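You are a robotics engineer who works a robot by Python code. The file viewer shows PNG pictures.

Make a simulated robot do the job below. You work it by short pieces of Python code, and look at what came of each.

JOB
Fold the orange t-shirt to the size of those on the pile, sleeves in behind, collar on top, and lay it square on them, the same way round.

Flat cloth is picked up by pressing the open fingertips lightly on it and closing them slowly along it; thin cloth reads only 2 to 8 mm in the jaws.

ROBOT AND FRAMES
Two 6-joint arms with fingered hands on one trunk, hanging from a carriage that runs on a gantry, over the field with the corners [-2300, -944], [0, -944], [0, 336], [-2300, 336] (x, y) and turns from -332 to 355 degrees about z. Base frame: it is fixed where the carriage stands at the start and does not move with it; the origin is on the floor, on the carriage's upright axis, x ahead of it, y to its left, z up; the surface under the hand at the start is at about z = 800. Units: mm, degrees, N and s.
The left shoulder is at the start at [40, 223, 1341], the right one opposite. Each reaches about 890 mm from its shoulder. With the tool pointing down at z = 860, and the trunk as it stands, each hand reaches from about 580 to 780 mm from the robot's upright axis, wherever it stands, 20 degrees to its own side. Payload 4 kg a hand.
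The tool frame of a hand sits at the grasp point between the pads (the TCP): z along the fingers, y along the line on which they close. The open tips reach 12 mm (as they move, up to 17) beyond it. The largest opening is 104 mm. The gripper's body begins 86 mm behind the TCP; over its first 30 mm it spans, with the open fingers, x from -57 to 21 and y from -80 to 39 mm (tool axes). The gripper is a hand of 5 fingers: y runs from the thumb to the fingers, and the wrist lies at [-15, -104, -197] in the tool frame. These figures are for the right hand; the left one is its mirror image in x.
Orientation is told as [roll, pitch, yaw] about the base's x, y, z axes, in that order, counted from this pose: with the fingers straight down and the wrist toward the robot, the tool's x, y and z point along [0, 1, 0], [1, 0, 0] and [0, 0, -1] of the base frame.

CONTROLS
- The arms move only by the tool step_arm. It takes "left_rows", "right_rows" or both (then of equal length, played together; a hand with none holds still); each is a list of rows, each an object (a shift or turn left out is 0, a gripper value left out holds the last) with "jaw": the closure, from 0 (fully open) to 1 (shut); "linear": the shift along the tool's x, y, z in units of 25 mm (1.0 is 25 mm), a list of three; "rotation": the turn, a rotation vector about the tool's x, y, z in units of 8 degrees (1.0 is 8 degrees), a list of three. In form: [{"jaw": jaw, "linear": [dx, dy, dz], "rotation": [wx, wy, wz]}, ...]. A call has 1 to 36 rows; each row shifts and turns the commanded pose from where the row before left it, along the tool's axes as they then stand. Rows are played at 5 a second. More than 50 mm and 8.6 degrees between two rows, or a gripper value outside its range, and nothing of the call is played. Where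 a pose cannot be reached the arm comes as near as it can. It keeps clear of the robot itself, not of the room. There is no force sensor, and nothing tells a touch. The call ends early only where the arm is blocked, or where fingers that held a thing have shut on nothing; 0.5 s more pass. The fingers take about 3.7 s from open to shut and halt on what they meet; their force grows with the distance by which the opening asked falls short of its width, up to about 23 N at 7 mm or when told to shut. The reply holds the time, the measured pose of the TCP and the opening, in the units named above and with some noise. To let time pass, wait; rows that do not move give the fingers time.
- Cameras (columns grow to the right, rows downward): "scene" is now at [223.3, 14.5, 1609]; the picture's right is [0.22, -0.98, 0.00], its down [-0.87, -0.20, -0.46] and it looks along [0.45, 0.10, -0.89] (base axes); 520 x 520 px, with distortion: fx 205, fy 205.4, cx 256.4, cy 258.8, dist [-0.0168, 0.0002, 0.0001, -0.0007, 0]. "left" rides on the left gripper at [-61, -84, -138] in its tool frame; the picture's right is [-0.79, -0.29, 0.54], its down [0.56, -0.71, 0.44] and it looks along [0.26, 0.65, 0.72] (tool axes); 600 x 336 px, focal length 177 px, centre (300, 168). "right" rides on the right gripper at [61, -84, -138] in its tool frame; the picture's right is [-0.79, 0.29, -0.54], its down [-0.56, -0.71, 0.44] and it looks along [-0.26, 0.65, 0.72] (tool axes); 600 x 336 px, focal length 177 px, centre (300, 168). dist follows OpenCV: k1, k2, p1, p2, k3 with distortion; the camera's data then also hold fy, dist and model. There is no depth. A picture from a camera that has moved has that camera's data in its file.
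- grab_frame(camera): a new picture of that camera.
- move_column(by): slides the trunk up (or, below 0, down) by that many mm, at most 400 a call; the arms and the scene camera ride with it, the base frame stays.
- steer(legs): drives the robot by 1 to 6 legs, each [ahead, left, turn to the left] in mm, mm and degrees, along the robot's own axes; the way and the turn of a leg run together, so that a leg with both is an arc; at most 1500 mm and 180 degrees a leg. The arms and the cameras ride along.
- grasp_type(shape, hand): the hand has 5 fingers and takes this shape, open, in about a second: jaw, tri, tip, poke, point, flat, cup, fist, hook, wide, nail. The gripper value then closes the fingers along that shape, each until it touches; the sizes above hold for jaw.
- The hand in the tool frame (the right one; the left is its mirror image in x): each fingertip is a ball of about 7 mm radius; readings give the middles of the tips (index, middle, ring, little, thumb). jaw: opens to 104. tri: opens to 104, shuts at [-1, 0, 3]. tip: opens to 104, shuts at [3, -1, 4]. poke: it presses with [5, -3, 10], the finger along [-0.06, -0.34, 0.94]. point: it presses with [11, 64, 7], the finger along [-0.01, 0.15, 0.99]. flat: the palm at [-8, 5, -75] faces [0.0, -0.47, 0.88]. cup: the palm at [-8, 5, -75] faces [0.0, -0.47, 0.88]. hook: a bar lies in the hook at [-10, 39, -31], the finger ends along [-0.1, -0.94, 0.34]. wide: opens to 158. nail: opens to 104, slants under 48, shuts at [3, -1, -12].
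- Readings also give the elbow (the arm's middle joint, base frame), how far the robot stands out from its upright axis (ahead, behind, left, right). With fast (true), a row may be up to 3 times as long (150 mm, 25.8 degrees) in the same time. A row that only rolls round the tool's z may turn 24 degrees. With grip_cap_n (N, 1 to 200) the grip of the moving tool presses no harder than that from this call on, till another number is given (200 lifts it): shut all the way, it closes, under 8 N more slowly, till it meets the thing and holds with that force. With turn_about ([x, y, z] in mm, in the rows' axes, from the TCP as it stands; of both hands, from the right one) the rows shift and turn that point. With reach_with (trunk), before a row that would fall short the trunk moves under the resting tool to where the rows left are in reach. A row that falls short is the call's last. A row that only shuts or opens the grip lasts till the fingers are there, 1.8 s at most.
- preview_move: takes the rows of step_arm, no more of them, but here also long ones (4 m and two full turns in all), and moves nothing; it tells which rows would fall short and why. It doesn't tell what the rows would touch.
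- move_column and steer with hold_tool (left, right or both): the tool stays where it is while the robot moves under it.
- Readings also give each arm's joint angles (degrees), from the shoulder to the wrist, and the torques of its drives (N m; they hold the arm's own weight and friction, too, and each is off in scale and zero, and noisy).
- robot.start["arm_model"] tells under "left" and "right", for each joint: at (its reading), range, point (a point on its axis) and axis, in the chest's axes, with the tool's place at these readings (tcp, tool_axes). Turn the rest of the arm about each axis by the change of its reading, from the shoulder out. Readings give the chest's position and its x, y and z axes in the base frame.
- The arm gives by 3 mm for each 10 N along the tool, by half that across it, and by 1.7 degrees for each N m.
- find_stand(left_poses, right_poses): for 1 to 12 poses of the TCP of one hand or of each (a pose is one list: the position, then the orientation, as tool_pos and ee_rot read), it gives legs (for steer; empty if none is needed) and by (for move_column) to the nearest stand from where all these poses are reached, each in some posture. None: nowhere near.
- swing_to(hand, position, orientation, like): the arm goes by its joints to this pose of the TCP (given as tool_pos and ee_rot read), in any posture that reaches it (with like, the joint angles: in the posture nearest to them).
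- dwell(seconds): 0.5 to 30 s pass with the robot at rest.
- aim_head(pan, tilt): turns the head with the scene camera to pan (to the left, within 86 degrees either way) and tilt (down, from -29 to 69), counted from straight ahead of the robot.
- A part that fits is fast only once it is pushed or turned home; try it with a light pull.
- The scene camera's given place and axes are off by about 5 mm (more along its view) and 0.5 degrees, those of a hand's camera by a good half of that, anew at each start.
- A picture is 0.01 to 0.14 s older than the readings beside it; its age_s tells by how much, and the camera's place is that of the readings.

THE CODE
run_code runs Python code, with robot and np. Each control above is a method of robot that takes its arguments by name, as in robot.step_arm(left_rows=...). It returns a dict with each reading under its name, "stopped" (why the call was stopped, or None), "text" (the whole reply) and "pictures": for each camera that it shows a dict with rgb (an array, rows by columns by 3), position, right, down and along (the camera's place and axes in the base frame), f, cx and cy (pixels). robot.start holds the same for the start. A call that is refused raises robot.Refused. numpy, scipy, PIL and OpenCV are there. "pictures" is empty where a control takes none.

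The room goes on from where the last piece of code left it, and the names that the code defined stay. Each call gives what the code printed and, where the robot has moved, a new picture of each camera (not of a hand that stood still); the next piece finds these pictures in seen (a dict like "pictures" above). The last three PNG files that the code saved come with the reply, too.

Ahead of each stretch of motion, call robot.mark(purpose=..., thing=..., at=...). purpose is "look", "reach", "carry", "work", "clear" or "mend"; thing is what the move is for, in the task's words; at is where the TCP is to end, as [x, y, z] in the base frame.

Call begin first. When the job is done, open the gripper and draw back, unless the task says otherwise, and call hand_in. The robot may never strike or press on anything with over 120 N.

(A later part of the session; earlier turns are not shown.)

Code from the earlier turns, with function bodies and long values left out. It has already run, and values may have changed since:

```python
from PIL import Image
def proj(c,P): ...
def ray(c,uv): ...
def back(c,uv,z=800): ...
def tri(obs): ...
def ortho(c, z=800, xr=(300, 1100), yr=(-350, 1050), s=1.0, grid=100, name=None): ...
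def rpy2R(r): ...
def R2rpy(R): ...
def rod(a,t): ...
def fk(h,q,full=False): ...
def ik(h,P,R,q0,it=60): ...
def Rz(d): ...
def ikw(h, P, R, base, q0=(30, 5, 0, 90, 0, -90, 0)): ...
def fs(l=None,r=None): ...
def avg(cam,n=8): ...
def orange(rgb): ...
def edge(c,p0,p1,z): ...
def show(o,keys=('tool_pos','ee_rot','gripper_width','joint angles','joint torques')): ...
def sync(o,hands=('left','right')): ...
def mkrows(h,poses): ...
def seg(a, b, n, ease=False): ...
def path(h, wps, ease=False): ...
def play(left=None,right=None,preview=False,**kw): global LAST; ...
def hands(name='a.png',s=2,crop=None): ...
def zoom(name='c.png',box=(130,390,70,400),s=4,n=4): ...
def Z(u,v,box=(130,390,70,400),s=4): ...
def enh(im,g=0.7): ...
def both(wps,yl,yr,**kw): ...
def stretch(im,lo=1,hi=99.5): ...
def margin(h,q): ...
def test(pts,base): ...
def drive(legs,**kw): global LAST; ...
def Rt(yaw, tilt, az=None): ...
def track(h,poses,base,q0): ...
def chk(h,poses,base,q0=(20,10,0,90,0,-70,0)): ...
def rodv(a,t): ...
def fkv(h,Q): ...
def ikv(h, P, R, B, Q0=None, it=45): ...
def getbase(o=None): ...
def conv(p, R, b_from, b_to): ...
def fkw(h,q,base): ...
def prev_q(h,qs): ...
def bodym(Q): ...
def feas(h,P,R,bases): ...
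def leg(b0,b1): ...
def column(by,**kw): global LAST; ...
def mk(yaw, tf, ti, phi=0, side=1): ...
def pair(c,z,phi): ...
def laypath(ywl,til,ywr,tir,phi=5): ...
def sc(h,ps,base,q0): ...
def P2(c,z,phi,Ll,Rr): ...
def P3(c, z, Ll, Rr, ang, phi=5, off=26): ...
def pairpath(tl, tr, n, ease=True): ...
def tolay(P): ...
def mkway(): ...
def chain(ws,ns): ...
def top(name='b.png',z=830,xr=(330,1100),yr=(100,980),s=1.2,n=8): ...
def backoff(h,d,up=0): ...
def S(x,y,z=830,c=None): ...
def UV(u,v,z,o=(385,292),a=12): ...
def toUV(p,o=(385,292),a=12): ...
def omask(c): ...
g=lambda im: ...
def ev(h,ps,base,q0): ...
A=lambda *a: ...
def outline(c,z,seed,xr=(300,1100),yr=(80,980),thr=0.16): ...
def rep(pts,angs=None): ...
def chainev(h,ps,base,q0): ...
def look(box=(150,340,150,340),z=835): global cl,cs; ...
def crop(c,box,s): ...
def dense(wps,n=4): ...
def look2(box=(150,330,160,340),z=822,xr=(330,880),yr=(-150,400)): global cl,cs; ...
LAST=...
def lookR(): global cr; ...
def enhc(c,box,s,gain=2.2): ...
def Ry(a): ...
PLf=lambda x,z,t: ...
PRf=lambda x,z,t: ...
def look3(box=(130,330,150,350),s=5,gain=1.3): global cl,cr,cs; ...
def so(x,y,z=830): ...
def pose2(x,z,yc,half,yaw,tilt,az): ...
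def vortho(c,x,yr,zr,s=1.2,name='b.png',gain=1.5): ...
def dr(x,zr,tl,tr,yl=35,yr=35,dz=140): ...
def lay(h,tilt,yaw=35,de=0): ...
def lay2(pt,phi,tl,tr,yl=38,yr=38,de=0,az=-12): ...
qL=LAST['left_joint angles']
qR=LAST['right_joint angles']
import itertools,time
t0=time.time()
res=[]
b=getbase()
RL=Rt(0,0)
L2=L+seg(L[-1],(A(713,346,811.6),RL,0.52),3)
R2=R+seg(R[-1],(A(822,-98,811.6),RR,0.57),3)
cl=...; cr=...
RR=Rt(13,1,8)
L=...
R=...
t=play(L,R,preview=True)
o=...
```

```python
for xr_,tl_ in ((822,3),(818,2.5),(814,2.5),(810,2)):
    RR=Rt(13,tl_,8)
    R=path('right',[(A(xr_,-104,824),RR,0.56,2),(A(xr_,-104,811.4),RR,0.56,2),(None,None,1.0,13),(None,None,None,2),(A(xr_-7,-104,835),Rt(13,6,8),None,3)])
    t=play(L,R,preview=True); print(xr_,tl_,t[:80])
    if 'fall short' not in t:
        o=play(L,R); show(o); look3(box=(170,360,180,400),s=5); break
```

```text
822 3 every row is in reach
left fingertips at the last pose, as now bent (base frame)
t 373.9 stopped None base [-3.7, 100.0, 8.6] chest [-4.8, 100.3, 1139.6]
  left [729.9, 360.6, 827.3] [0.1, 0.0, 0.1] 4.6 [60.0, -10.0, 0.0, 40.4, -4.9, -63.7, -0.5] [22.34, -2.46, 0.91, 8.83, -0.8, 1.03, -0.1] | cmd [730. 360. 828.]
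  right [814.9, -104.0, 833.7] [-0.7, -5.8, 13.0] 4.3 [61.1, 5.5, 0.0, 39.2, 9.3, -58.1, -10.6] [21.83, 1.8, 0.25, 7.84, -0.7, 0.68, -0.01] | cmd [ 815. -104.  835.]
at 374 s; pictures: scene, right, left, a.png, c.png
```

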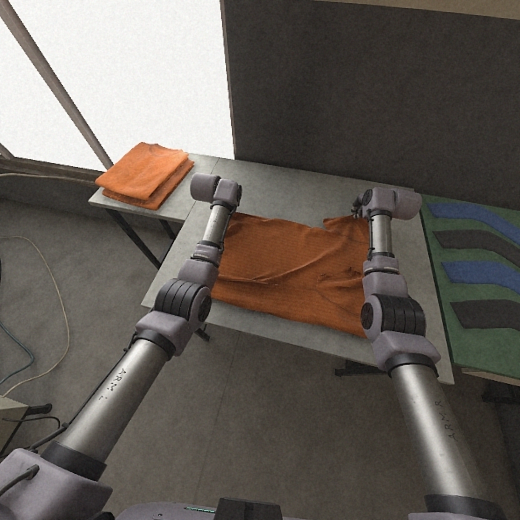

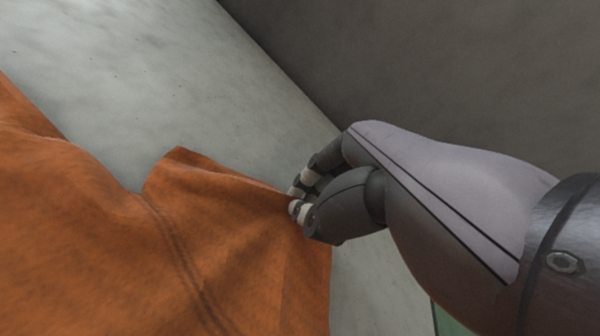

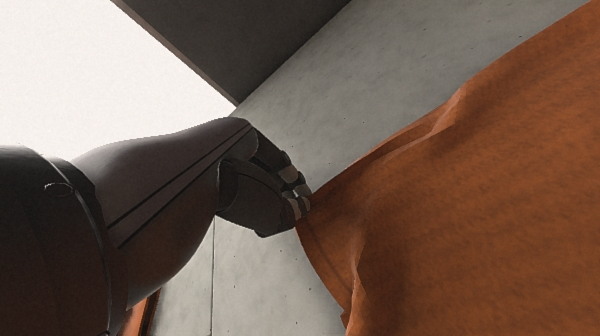

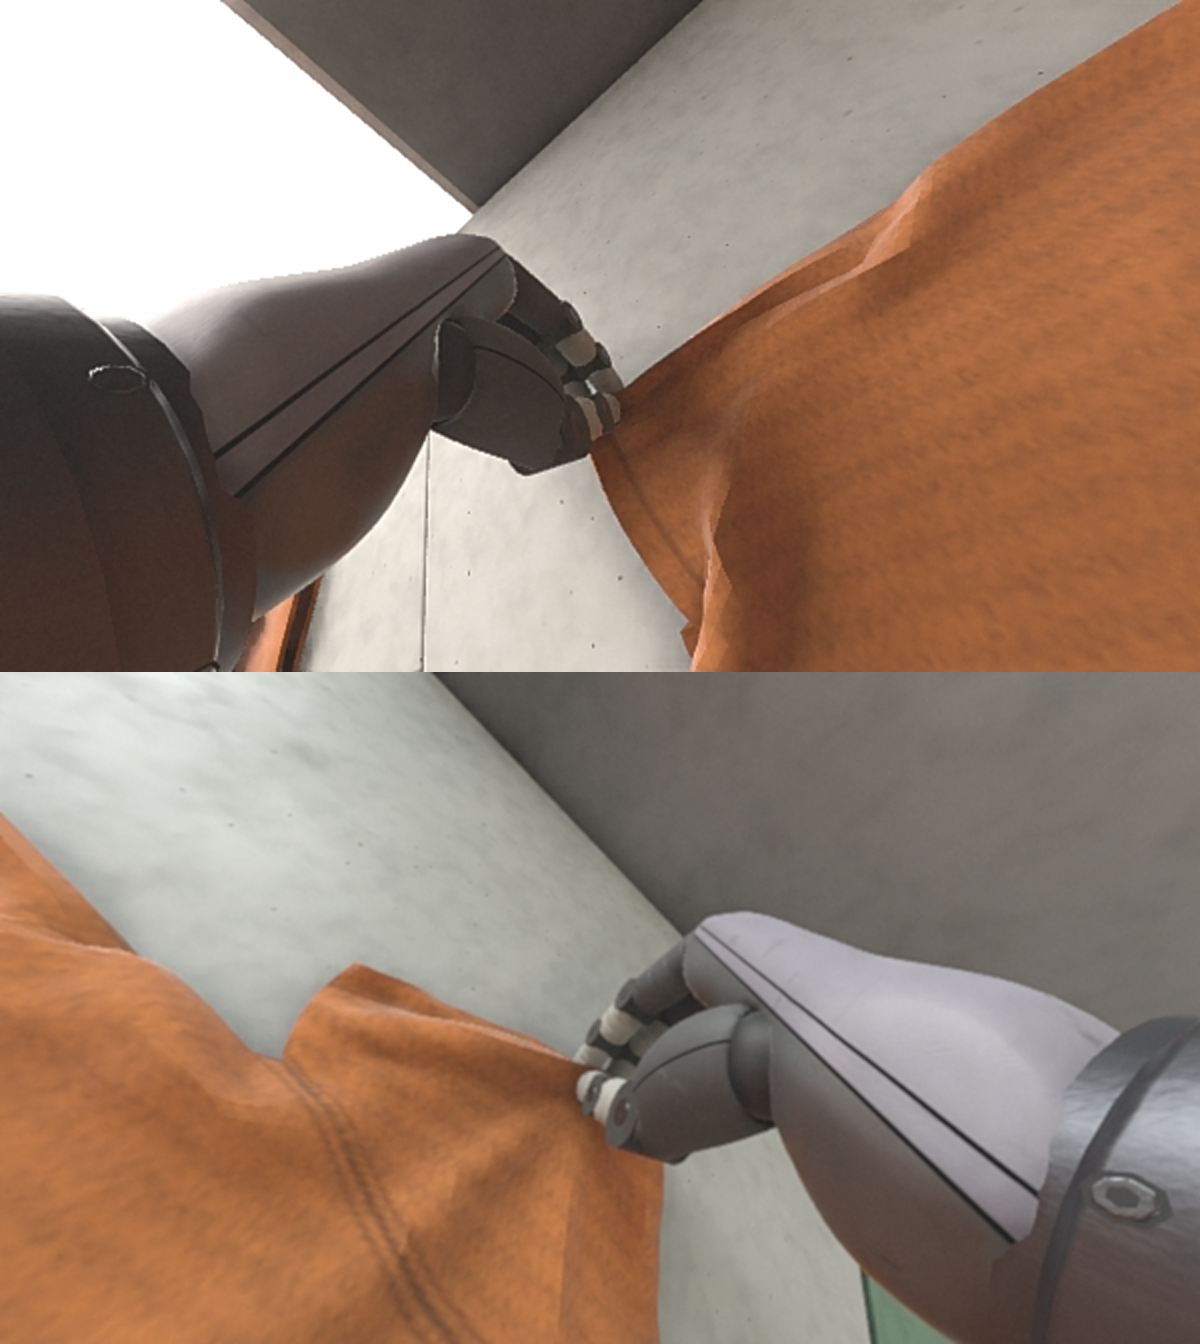

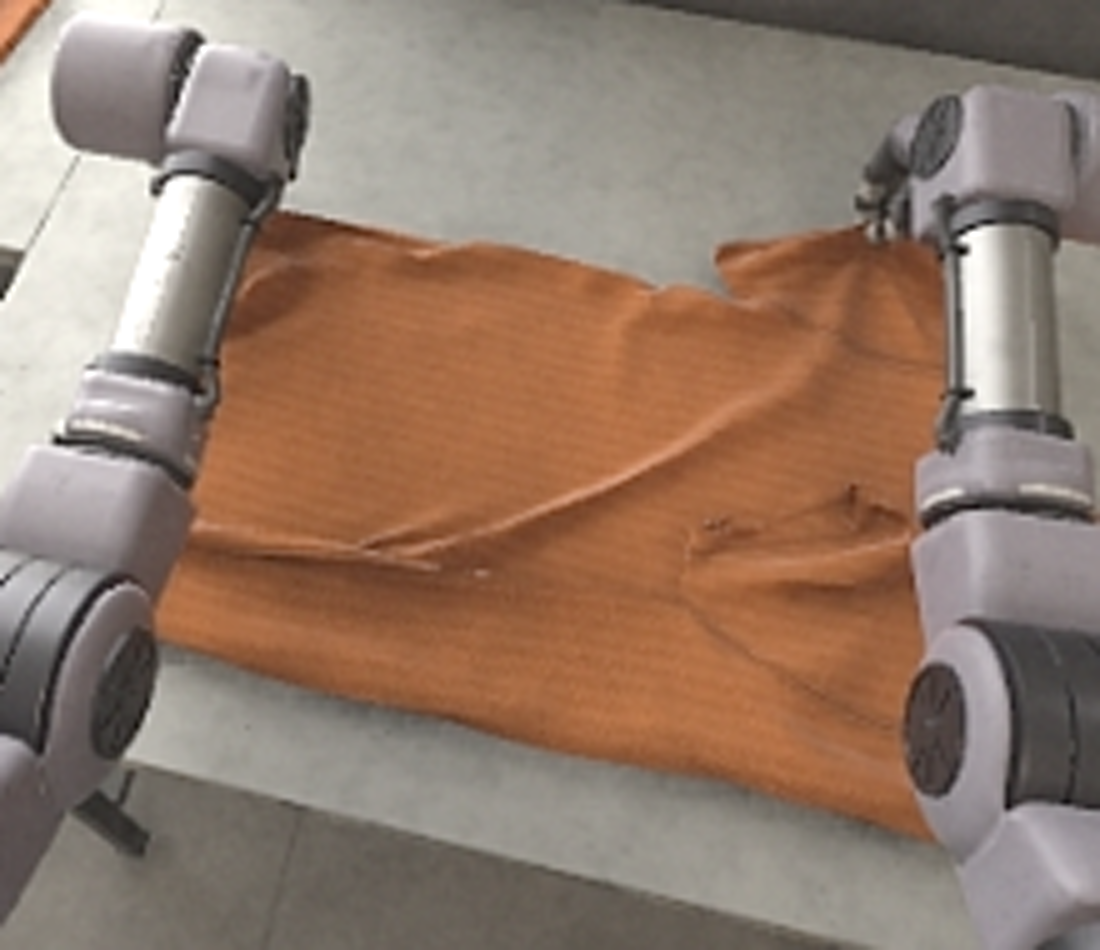

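```python
cs=avg('scene',8); ortho(cs,z=808,xr=(300,900),yr=(-330,460),s=1.8,grid=50,name='b.png')
o1=ortho(cr,z=806,xr=(600,900),yr=(-230,100),s=2.5,grid=25)
o2=ortho(cl,z=806,xr=(550,850),yr=(120,450),s=2.5,grid=25)
Image.fromarray(np.hstack([o2,o1])).save('a.png')
```

```text
at 374 s; pictures: b.png, a.png
```

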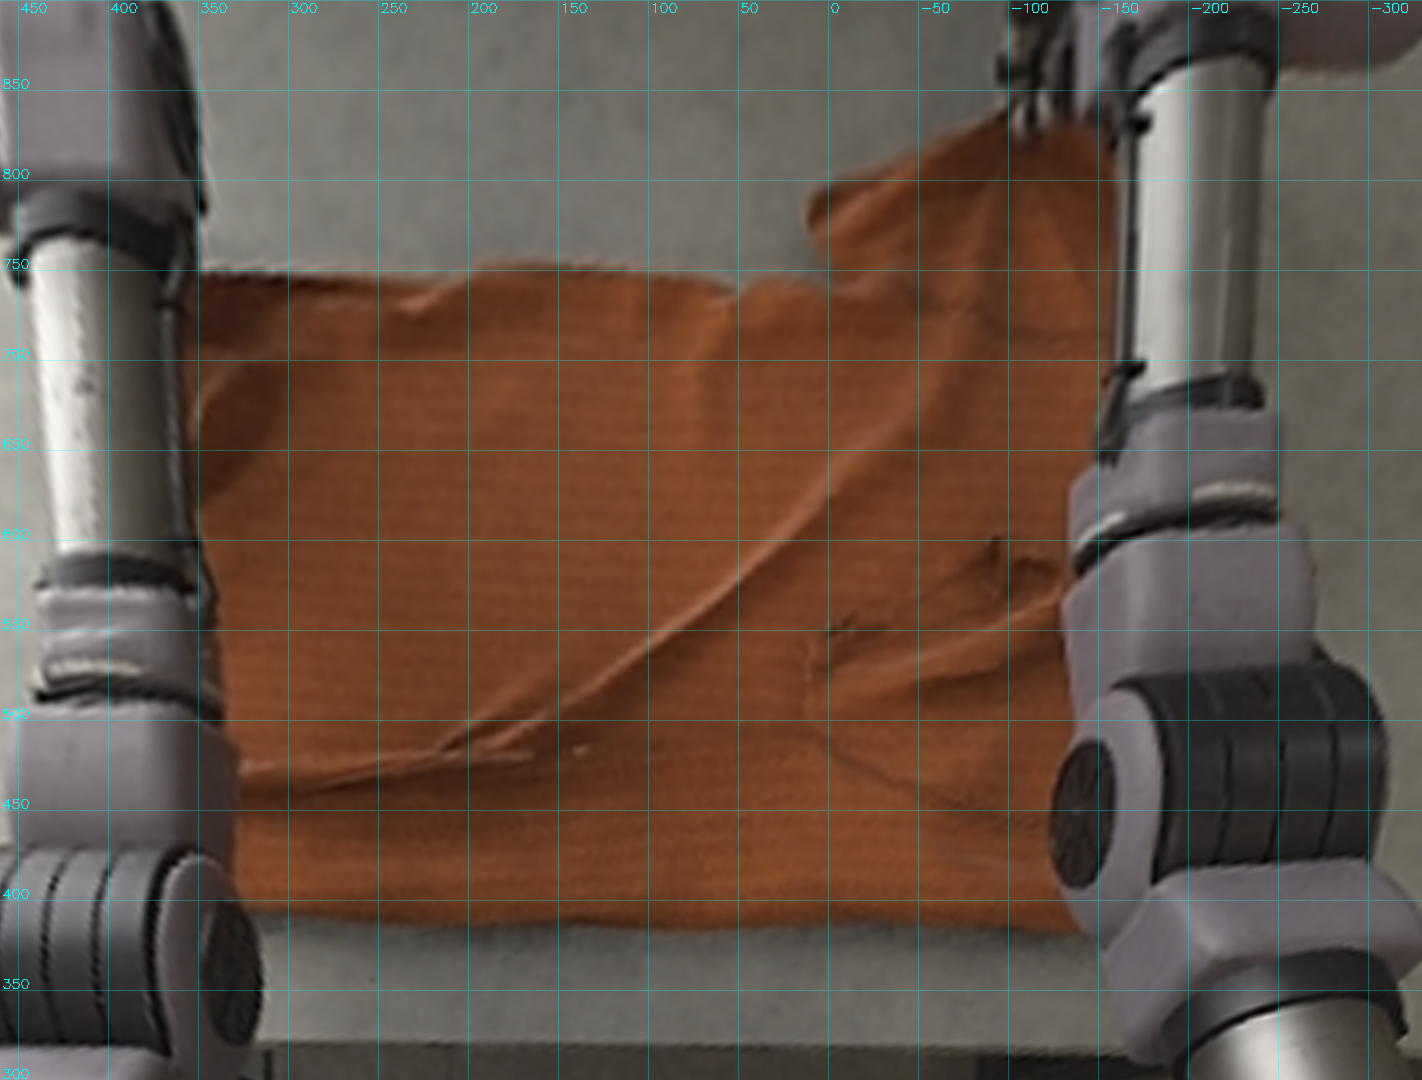

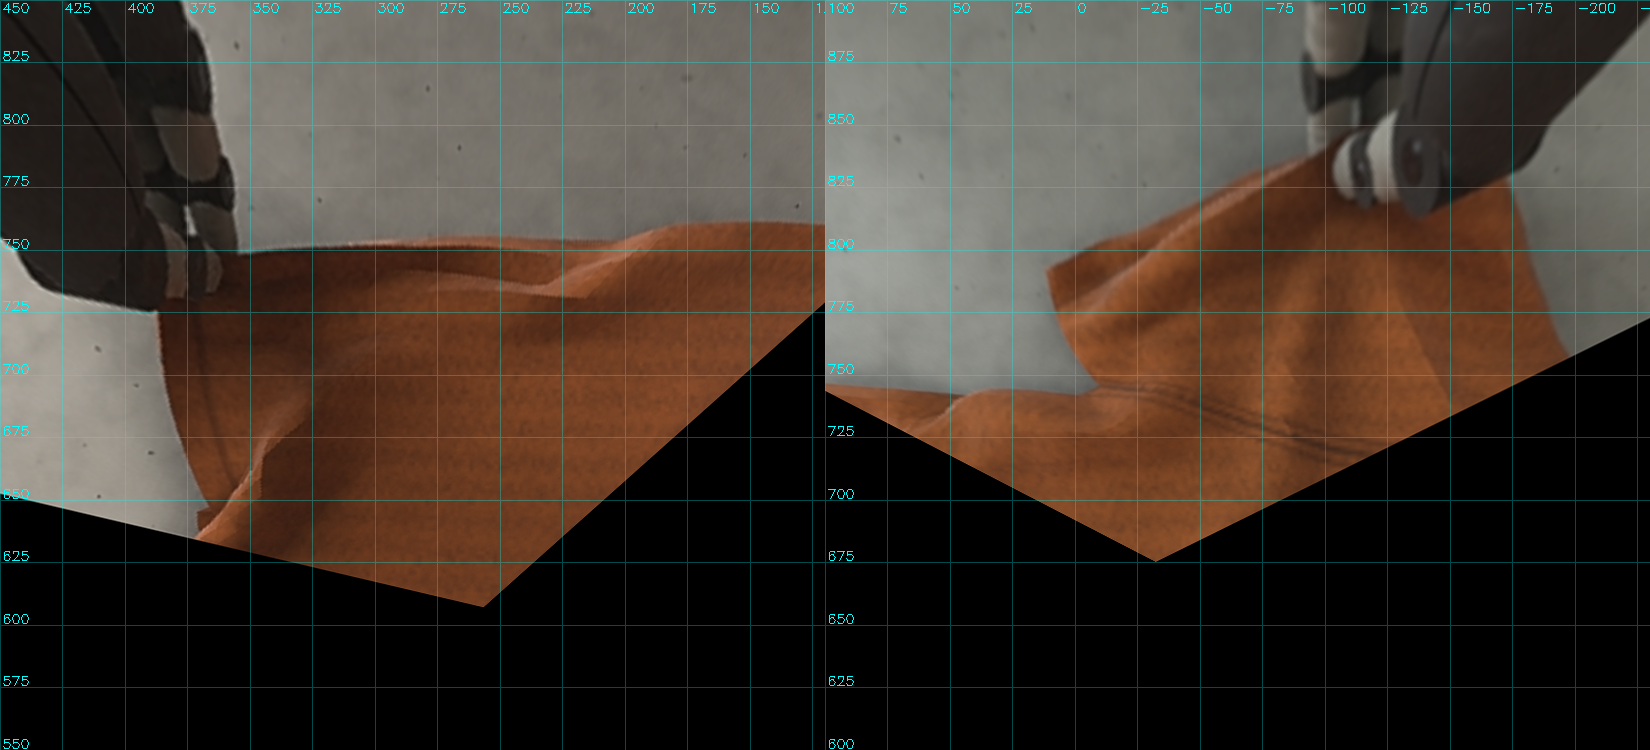

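```python
robot.mark(purpose='work',thing='orange t-shirt',at=[508,-102,836])
ws=[((A(742,392,834),Rt(-3,6,0)),(A(812,-106,845),Rt(13,7,8))),
    ((A(728,396,858),Rt(-6,6,0)),(A(788,-106,895),Rt(16,10,8))),
    ((A(698,396,884),Rt(-10,3,0)),(A(725,-104,950),Rt(22,12,5))),
    ((A(648,396,895),Rt(-15,0)),(A(650,-103,965),Rt(30,10,0))),
    ((A(607,396,876),Rt(-20,0)),(A(575,-102,935),Rt(36,5,0))),
    ((A(582,396,848),Rt(-24,0)),(A(526,-102,878),Rt(42,0))),
    ((A(573,396,828),Rt(-25,0)),(A(508,-102,836),Rt(45,0)))]
L,R=chain(ws,[4,2,3,3,3,3,2])
t=play(L,R,preview=True); print(t[:200])
if 'fall short' not in t:
    o=play(L,R); show(o); cs=avg('scene',8); ortho(cs,z=812,xr=(300,800),yr=(-330,460),s=1.8,grid=50,name='b.png'); hands('a.png',1.6)
```

```text
every row is in reach
left fingertips at the last pose, as now bent (base frame): [[580.0, 387.0, 824.0], [584.0, 402.0, 825.0], [588.0, 418.0, 827.0], [597.0, 434.0, 840.0], [572.0, 397.0, 828.0]]
ri
t 378.4 stopped None base [-3.8, 100.0, 8.6] chest [-4.8, 100.1, 1139.6]
  left [572.7, 396.2, 827.9] [-0.1, -0.1, -25.0] 4.3 [34.7, -0.3, 0.0, 93.5, 19.2, -95.7, -25.6] [17.71, -0.81, 0.46, 7.24, -0.32, 0.98, -0.06] | cmd [573. 396. 828.]
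  right [507.6, -101.6, 835.4] [-0.1, 0.1, 45.0] 4.0 [14.6, 20.9, 0.0, 124.8, 41.8, -100.9, -13.7] [11.15, 4.84, 0.16, 5.21, -0.5, 0.55, 0.01] | cmd [ 508. -102.  836.]
at 378 s; pictures: scene, right, left, b.png, a.png
```

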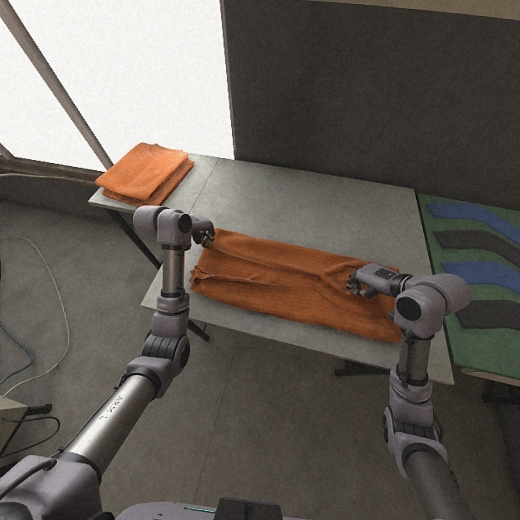

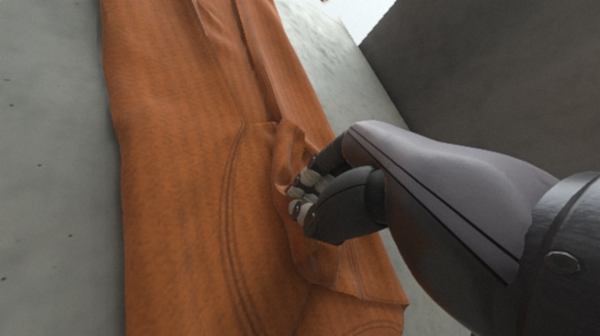

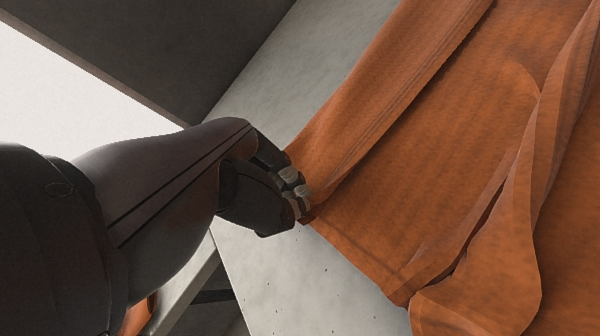

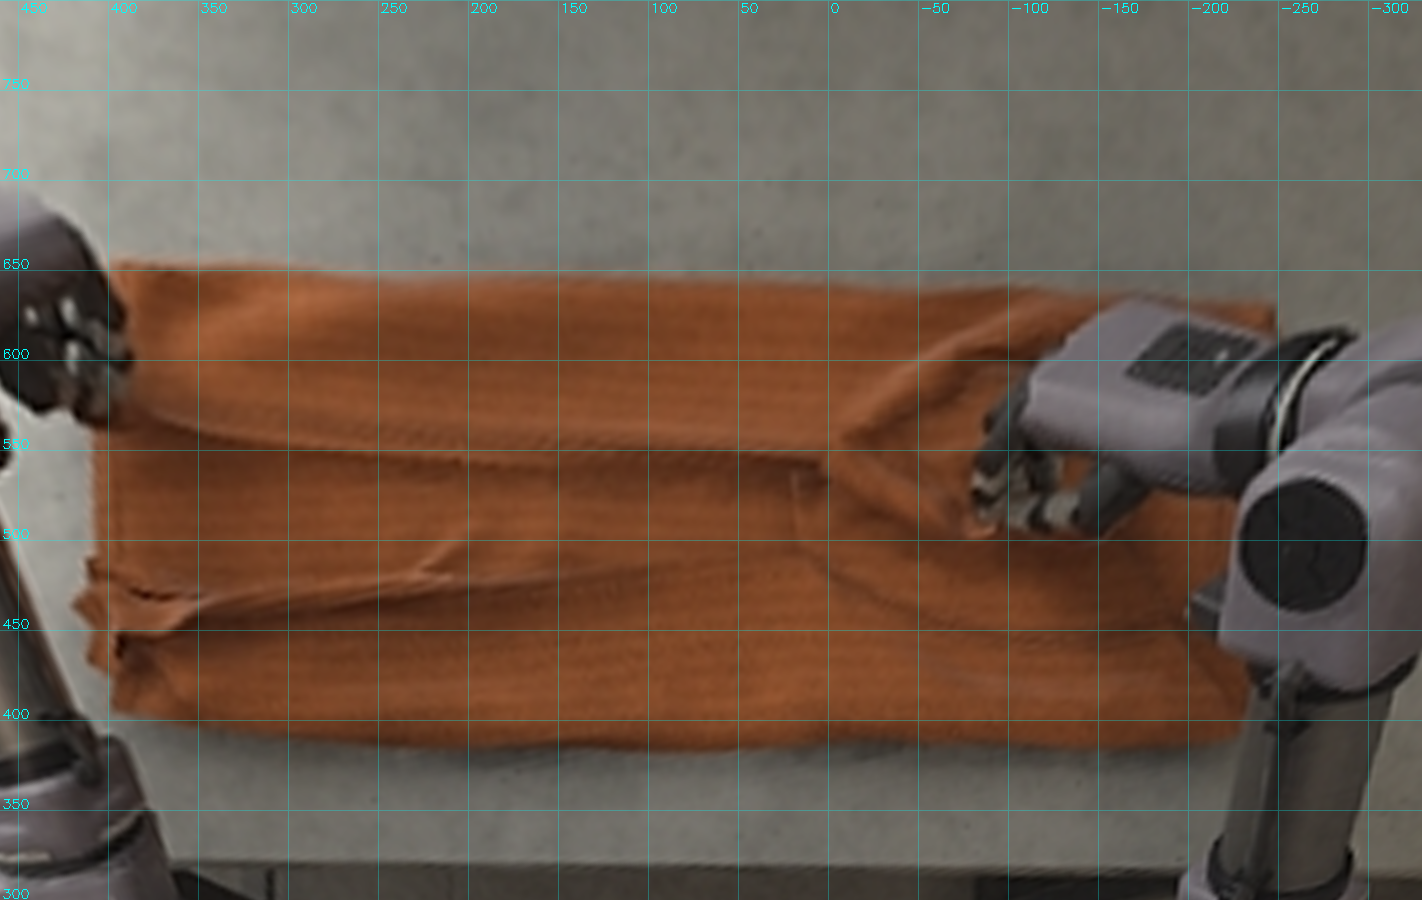

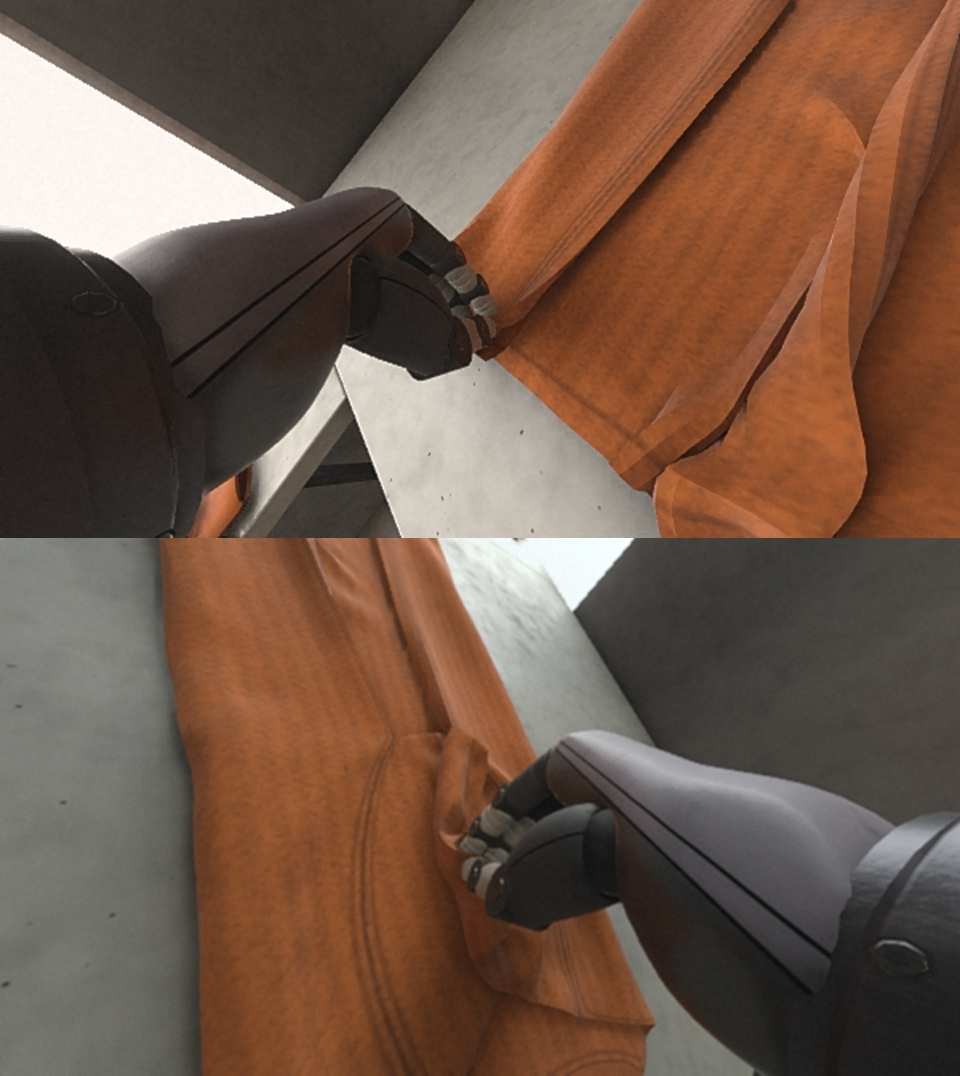

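```python
cr=avg('right',6); cl=avg('left',6)
uv=proj(cs,A(631,-248,812)); print(uv)
print(tri([(cr,(408,305)),(cs,tuple(np.ravel(uv)))]))
o1=ortho(cr,z=815,xr=(340,700),yr=(-280,200),s=2.5,grid=25)
Image.fromarray(o1).save('a.png')
Image.fromarray(enhc(cs,(215,350,180,410),6,1.3)).save('c.png')
```

```text
[398.1 268.2]
(array([ 629.1, -250.8,  814.8]), [array([-2.4, -3.9]), array([1.4, 0.3])])
at 378 s; pictures: a.png, c.png
```

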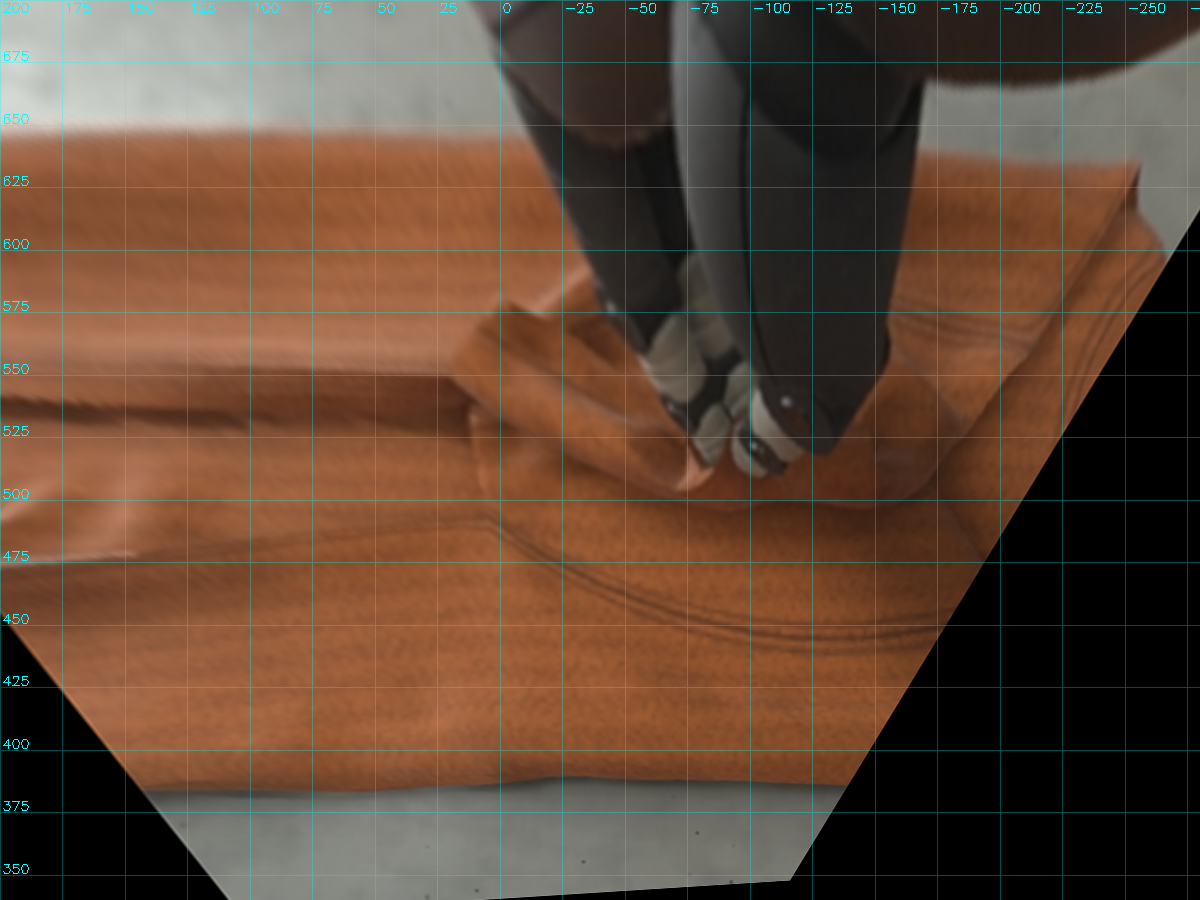

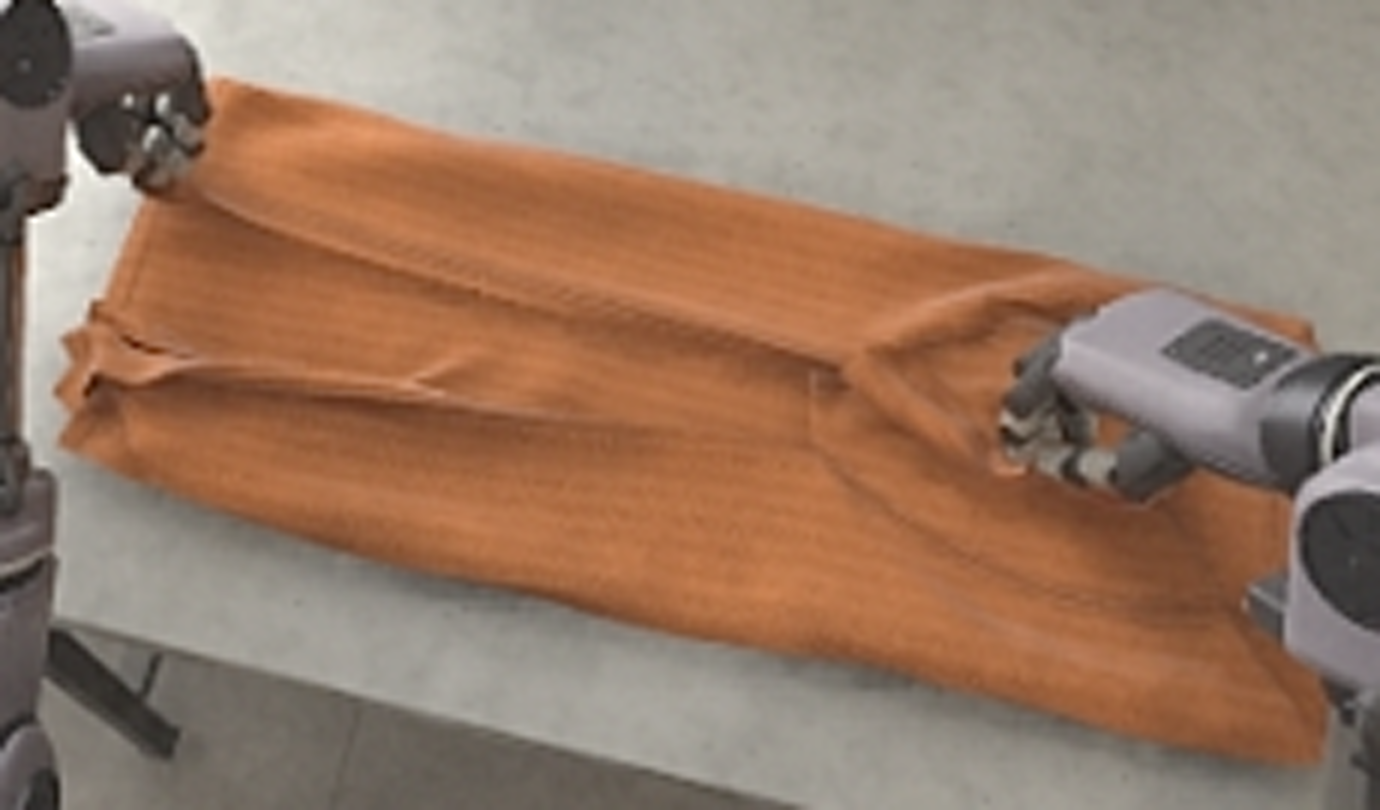

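```python
robot.mark(purpose='work',thing='orange t-shirt',at=[520,-102,836])
ws=[((A(600,396,872),Rt(-20,0)),(A(570,-102,925),Rt(38,4,0))),
    ((A(655,396,890),Rt(-15,0)),(A(665,-104,962),Rt(30,10,0))),
    ((A(680,396,880),Rt(-12,0)),(A(712,-106,930),Rt(25,10,0))),
    ((A(652,396,884),Rt(-15,0)),(A(665,-104,940),Rt(30,8,0))),
    ((A(612,396,868),Rt(-20,0)),(A(595,-102,915),Rt(36,4,0))),
    ((A(588,396,845),Rt(-24,0)),(A(545,-102,870),Rt(42,0))),
    ((A(576,396,828),Rt(-25,0)),(A(518,-102,838),Rt(45,0)))]
L,R=chain(ws,[3,3,2,2,2,2,2])
t=play(L,R,preview=True); print(t[:200])
if 'fall short' not in t:
    o=play(L,R); show(o); cs=avg('scene',8); ortho(cs,z=815,xr=(300,800),yr=(-330,460),s=1.8,grid=50,name='b.png'); hands('a.png',1.6)
```

```text
every row is in reach
left fingertips at the last pose, as now bent (base frame): [[583.0, 387.0, 824.0], [588.0, 402.0, 825.0], [591.0, 418.0, 827.0], [600.0, 434.0, 840.0], [575.0, 397.0, 828.0]]
ri
t 382.6 stopped None base [-3.7, 100.0, 8.6] chest [-4.6, 100.2, 1139.6]
  left [575.8, 396.2, 827.6] [-0.1, 0.3, -24.8] 4.3 [35.3, -0.6, 0.0, 92.5, 18.6, -95.6, -25.7] [17.37, -1.04, 0.67, 7.14, -0.35, 0.79, -0.06] | cmd [576. 396. 828.]
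  right [517.4, -101.9, 837.8] [0.1, -0.2, 45.1] 4.0 [16.2, 20.8, 0.0, 123.0, 42.1, -100.7, -14.2] [10.73, 5.52, 0.26, 5.41, -0.4, 0.65, 0.06] | cmd [ 518. -102.  838.]
at 383 s; pictures: scene, right, b.png, a.png
```

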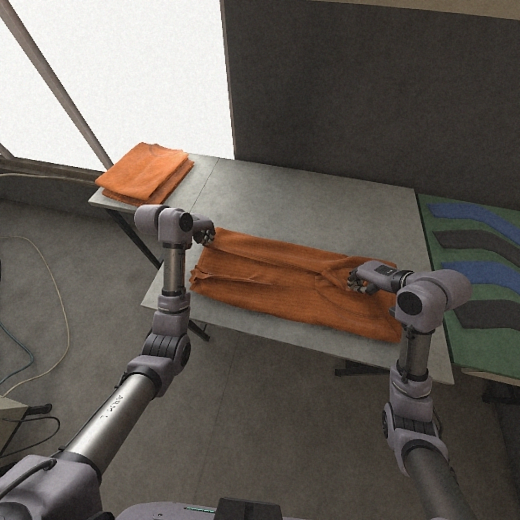

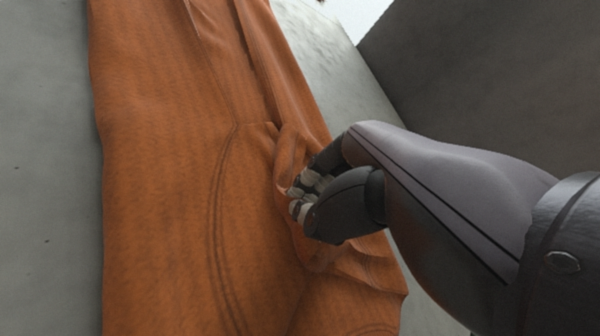

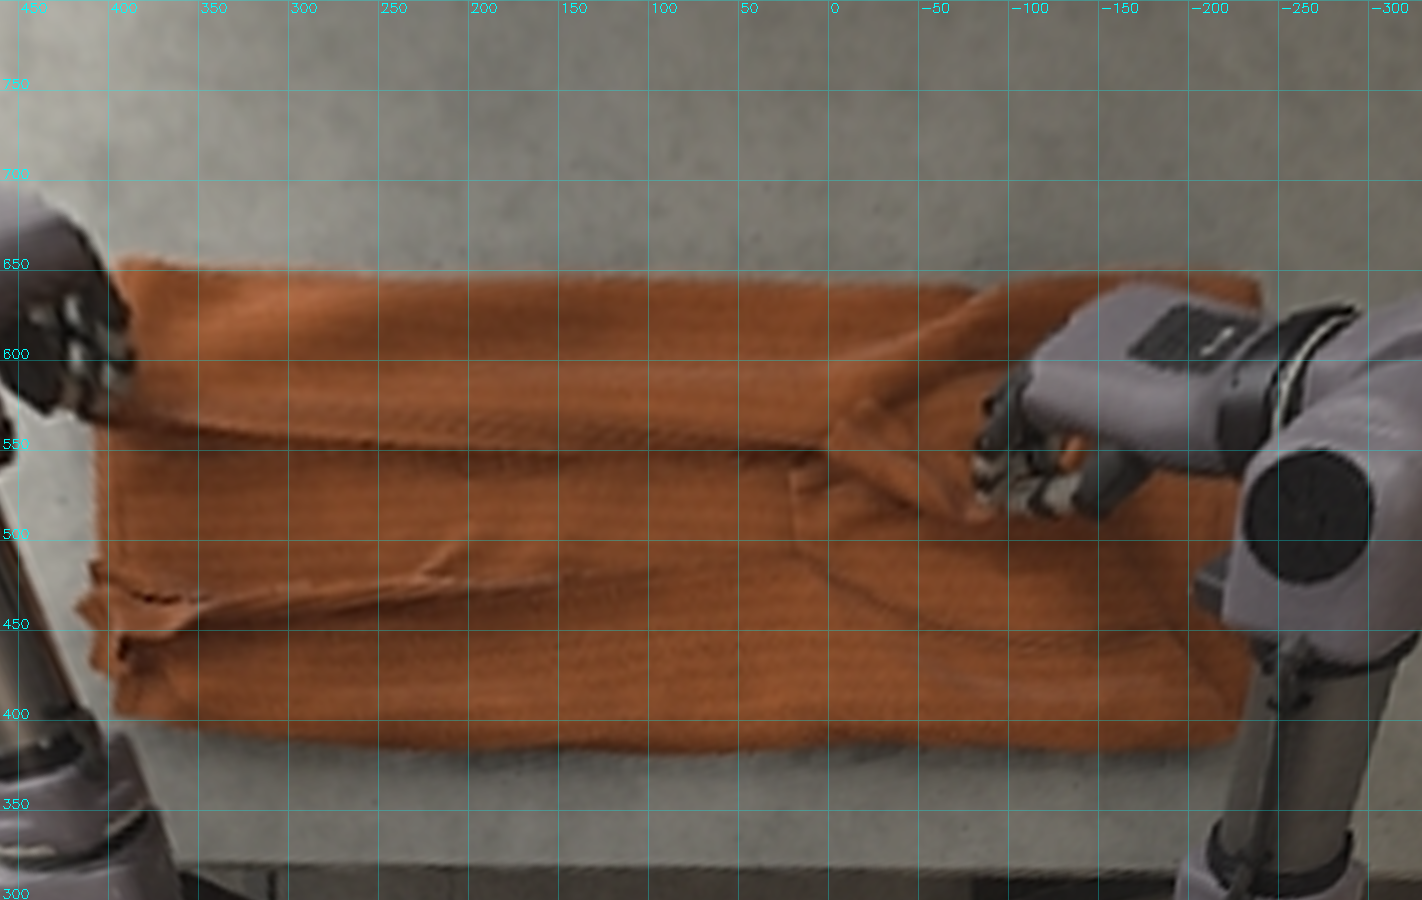

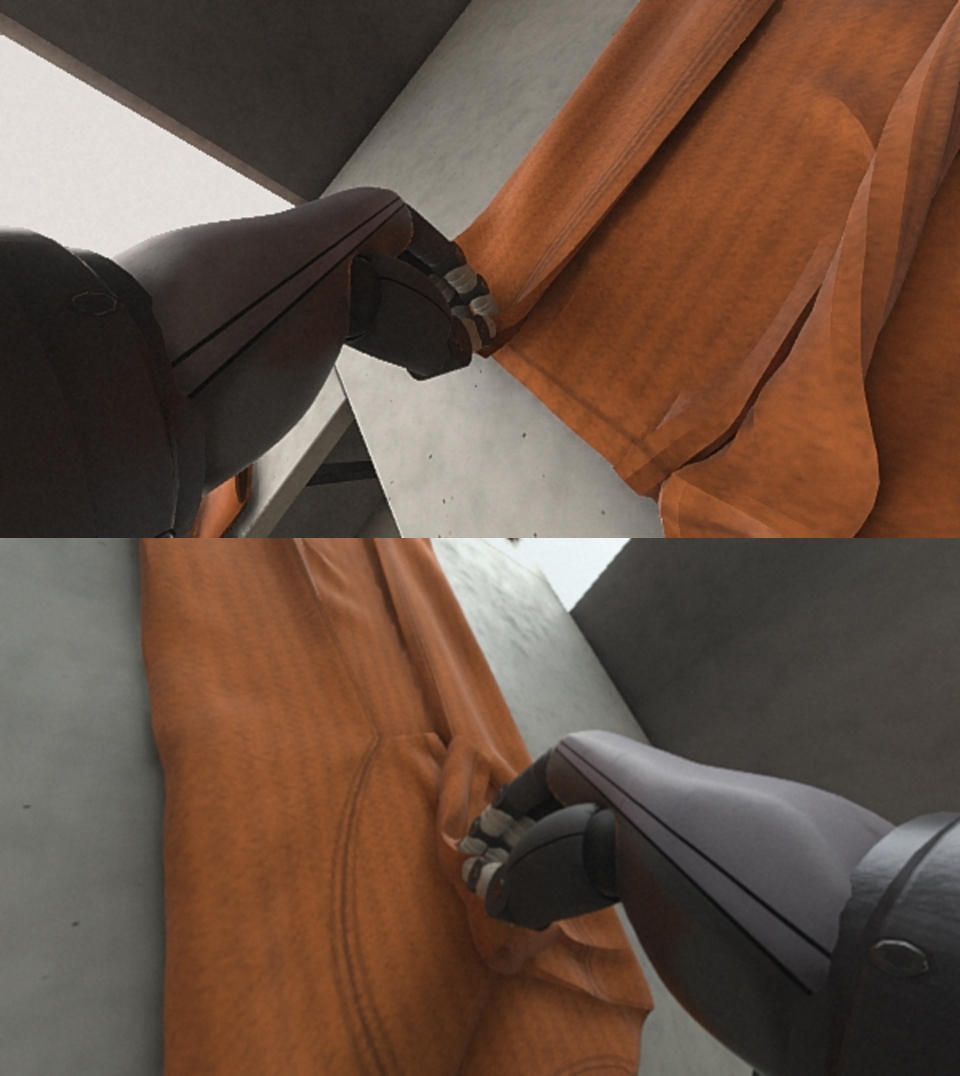

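```python
robot.mark(purpose='clear',thing='orange t-shirt',at=[500,-110,930])
L=path('left',[(A(570,397,827),None,None,3),(None,None,0.72,5),(A(566,400,852),None,0.65,2),(A(570,415,925),Rt(-20,0),0.5,3)])
R=path('right',[(A(488,-102,836),None,None,3),(A(482,-102,836),None,0.72,5),(A(478,-104,860),None,0.65,2),(A(500,-115,935),Rt(45,0),0.6,3)])
t=play(L,R,preview=True); print(t[:100])
if 'fall short' not in t:
    o=play(L,R); show(o); cs=avg('scene',8); ortho(cs,z=815,xr=(300,800),yr=(-330,460),s=1.8,grid=50,name='b.png'); hands('a.png',1.6)
    ortho(cs,z=835,xr=(620,1120),yr=(560,1020),s=2,grid=50,name='c.png')
```

```text
every row is in reach
left fingertips at the last pose, as now bent (base frame): [[577.0, 407.0, 92
t 386.4 stopped None base [-3.7, 100.0, 8.6] chest [-4.6, 100.3, 1139.6]
  left [570.5, 415.5, 924.8] [-0.1, 0.1, -20.0] 50.5 [43.5, 1.6, 0.0, 97.9, 19.0, -107.1, -17.7] [18.38, -0.57, 0.74, 6.44, -0.19, 1.02, -0.06] | cmd [570. 415. 925.]
  right [500.2, -114.3, 934.1] [0.2, -0.1, 45.1] 38.6 [24.7, 32.0, 0.0, 130.8, 57.1, -108.0, 0.4] [11.97, 6.06, 0.11, 3.17, -0.63, 0.65, 0.0] | cmd [ 500. -115.  935.]
at 386 s; pictures: scene, right, left, b.png, a.png, c.png
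```

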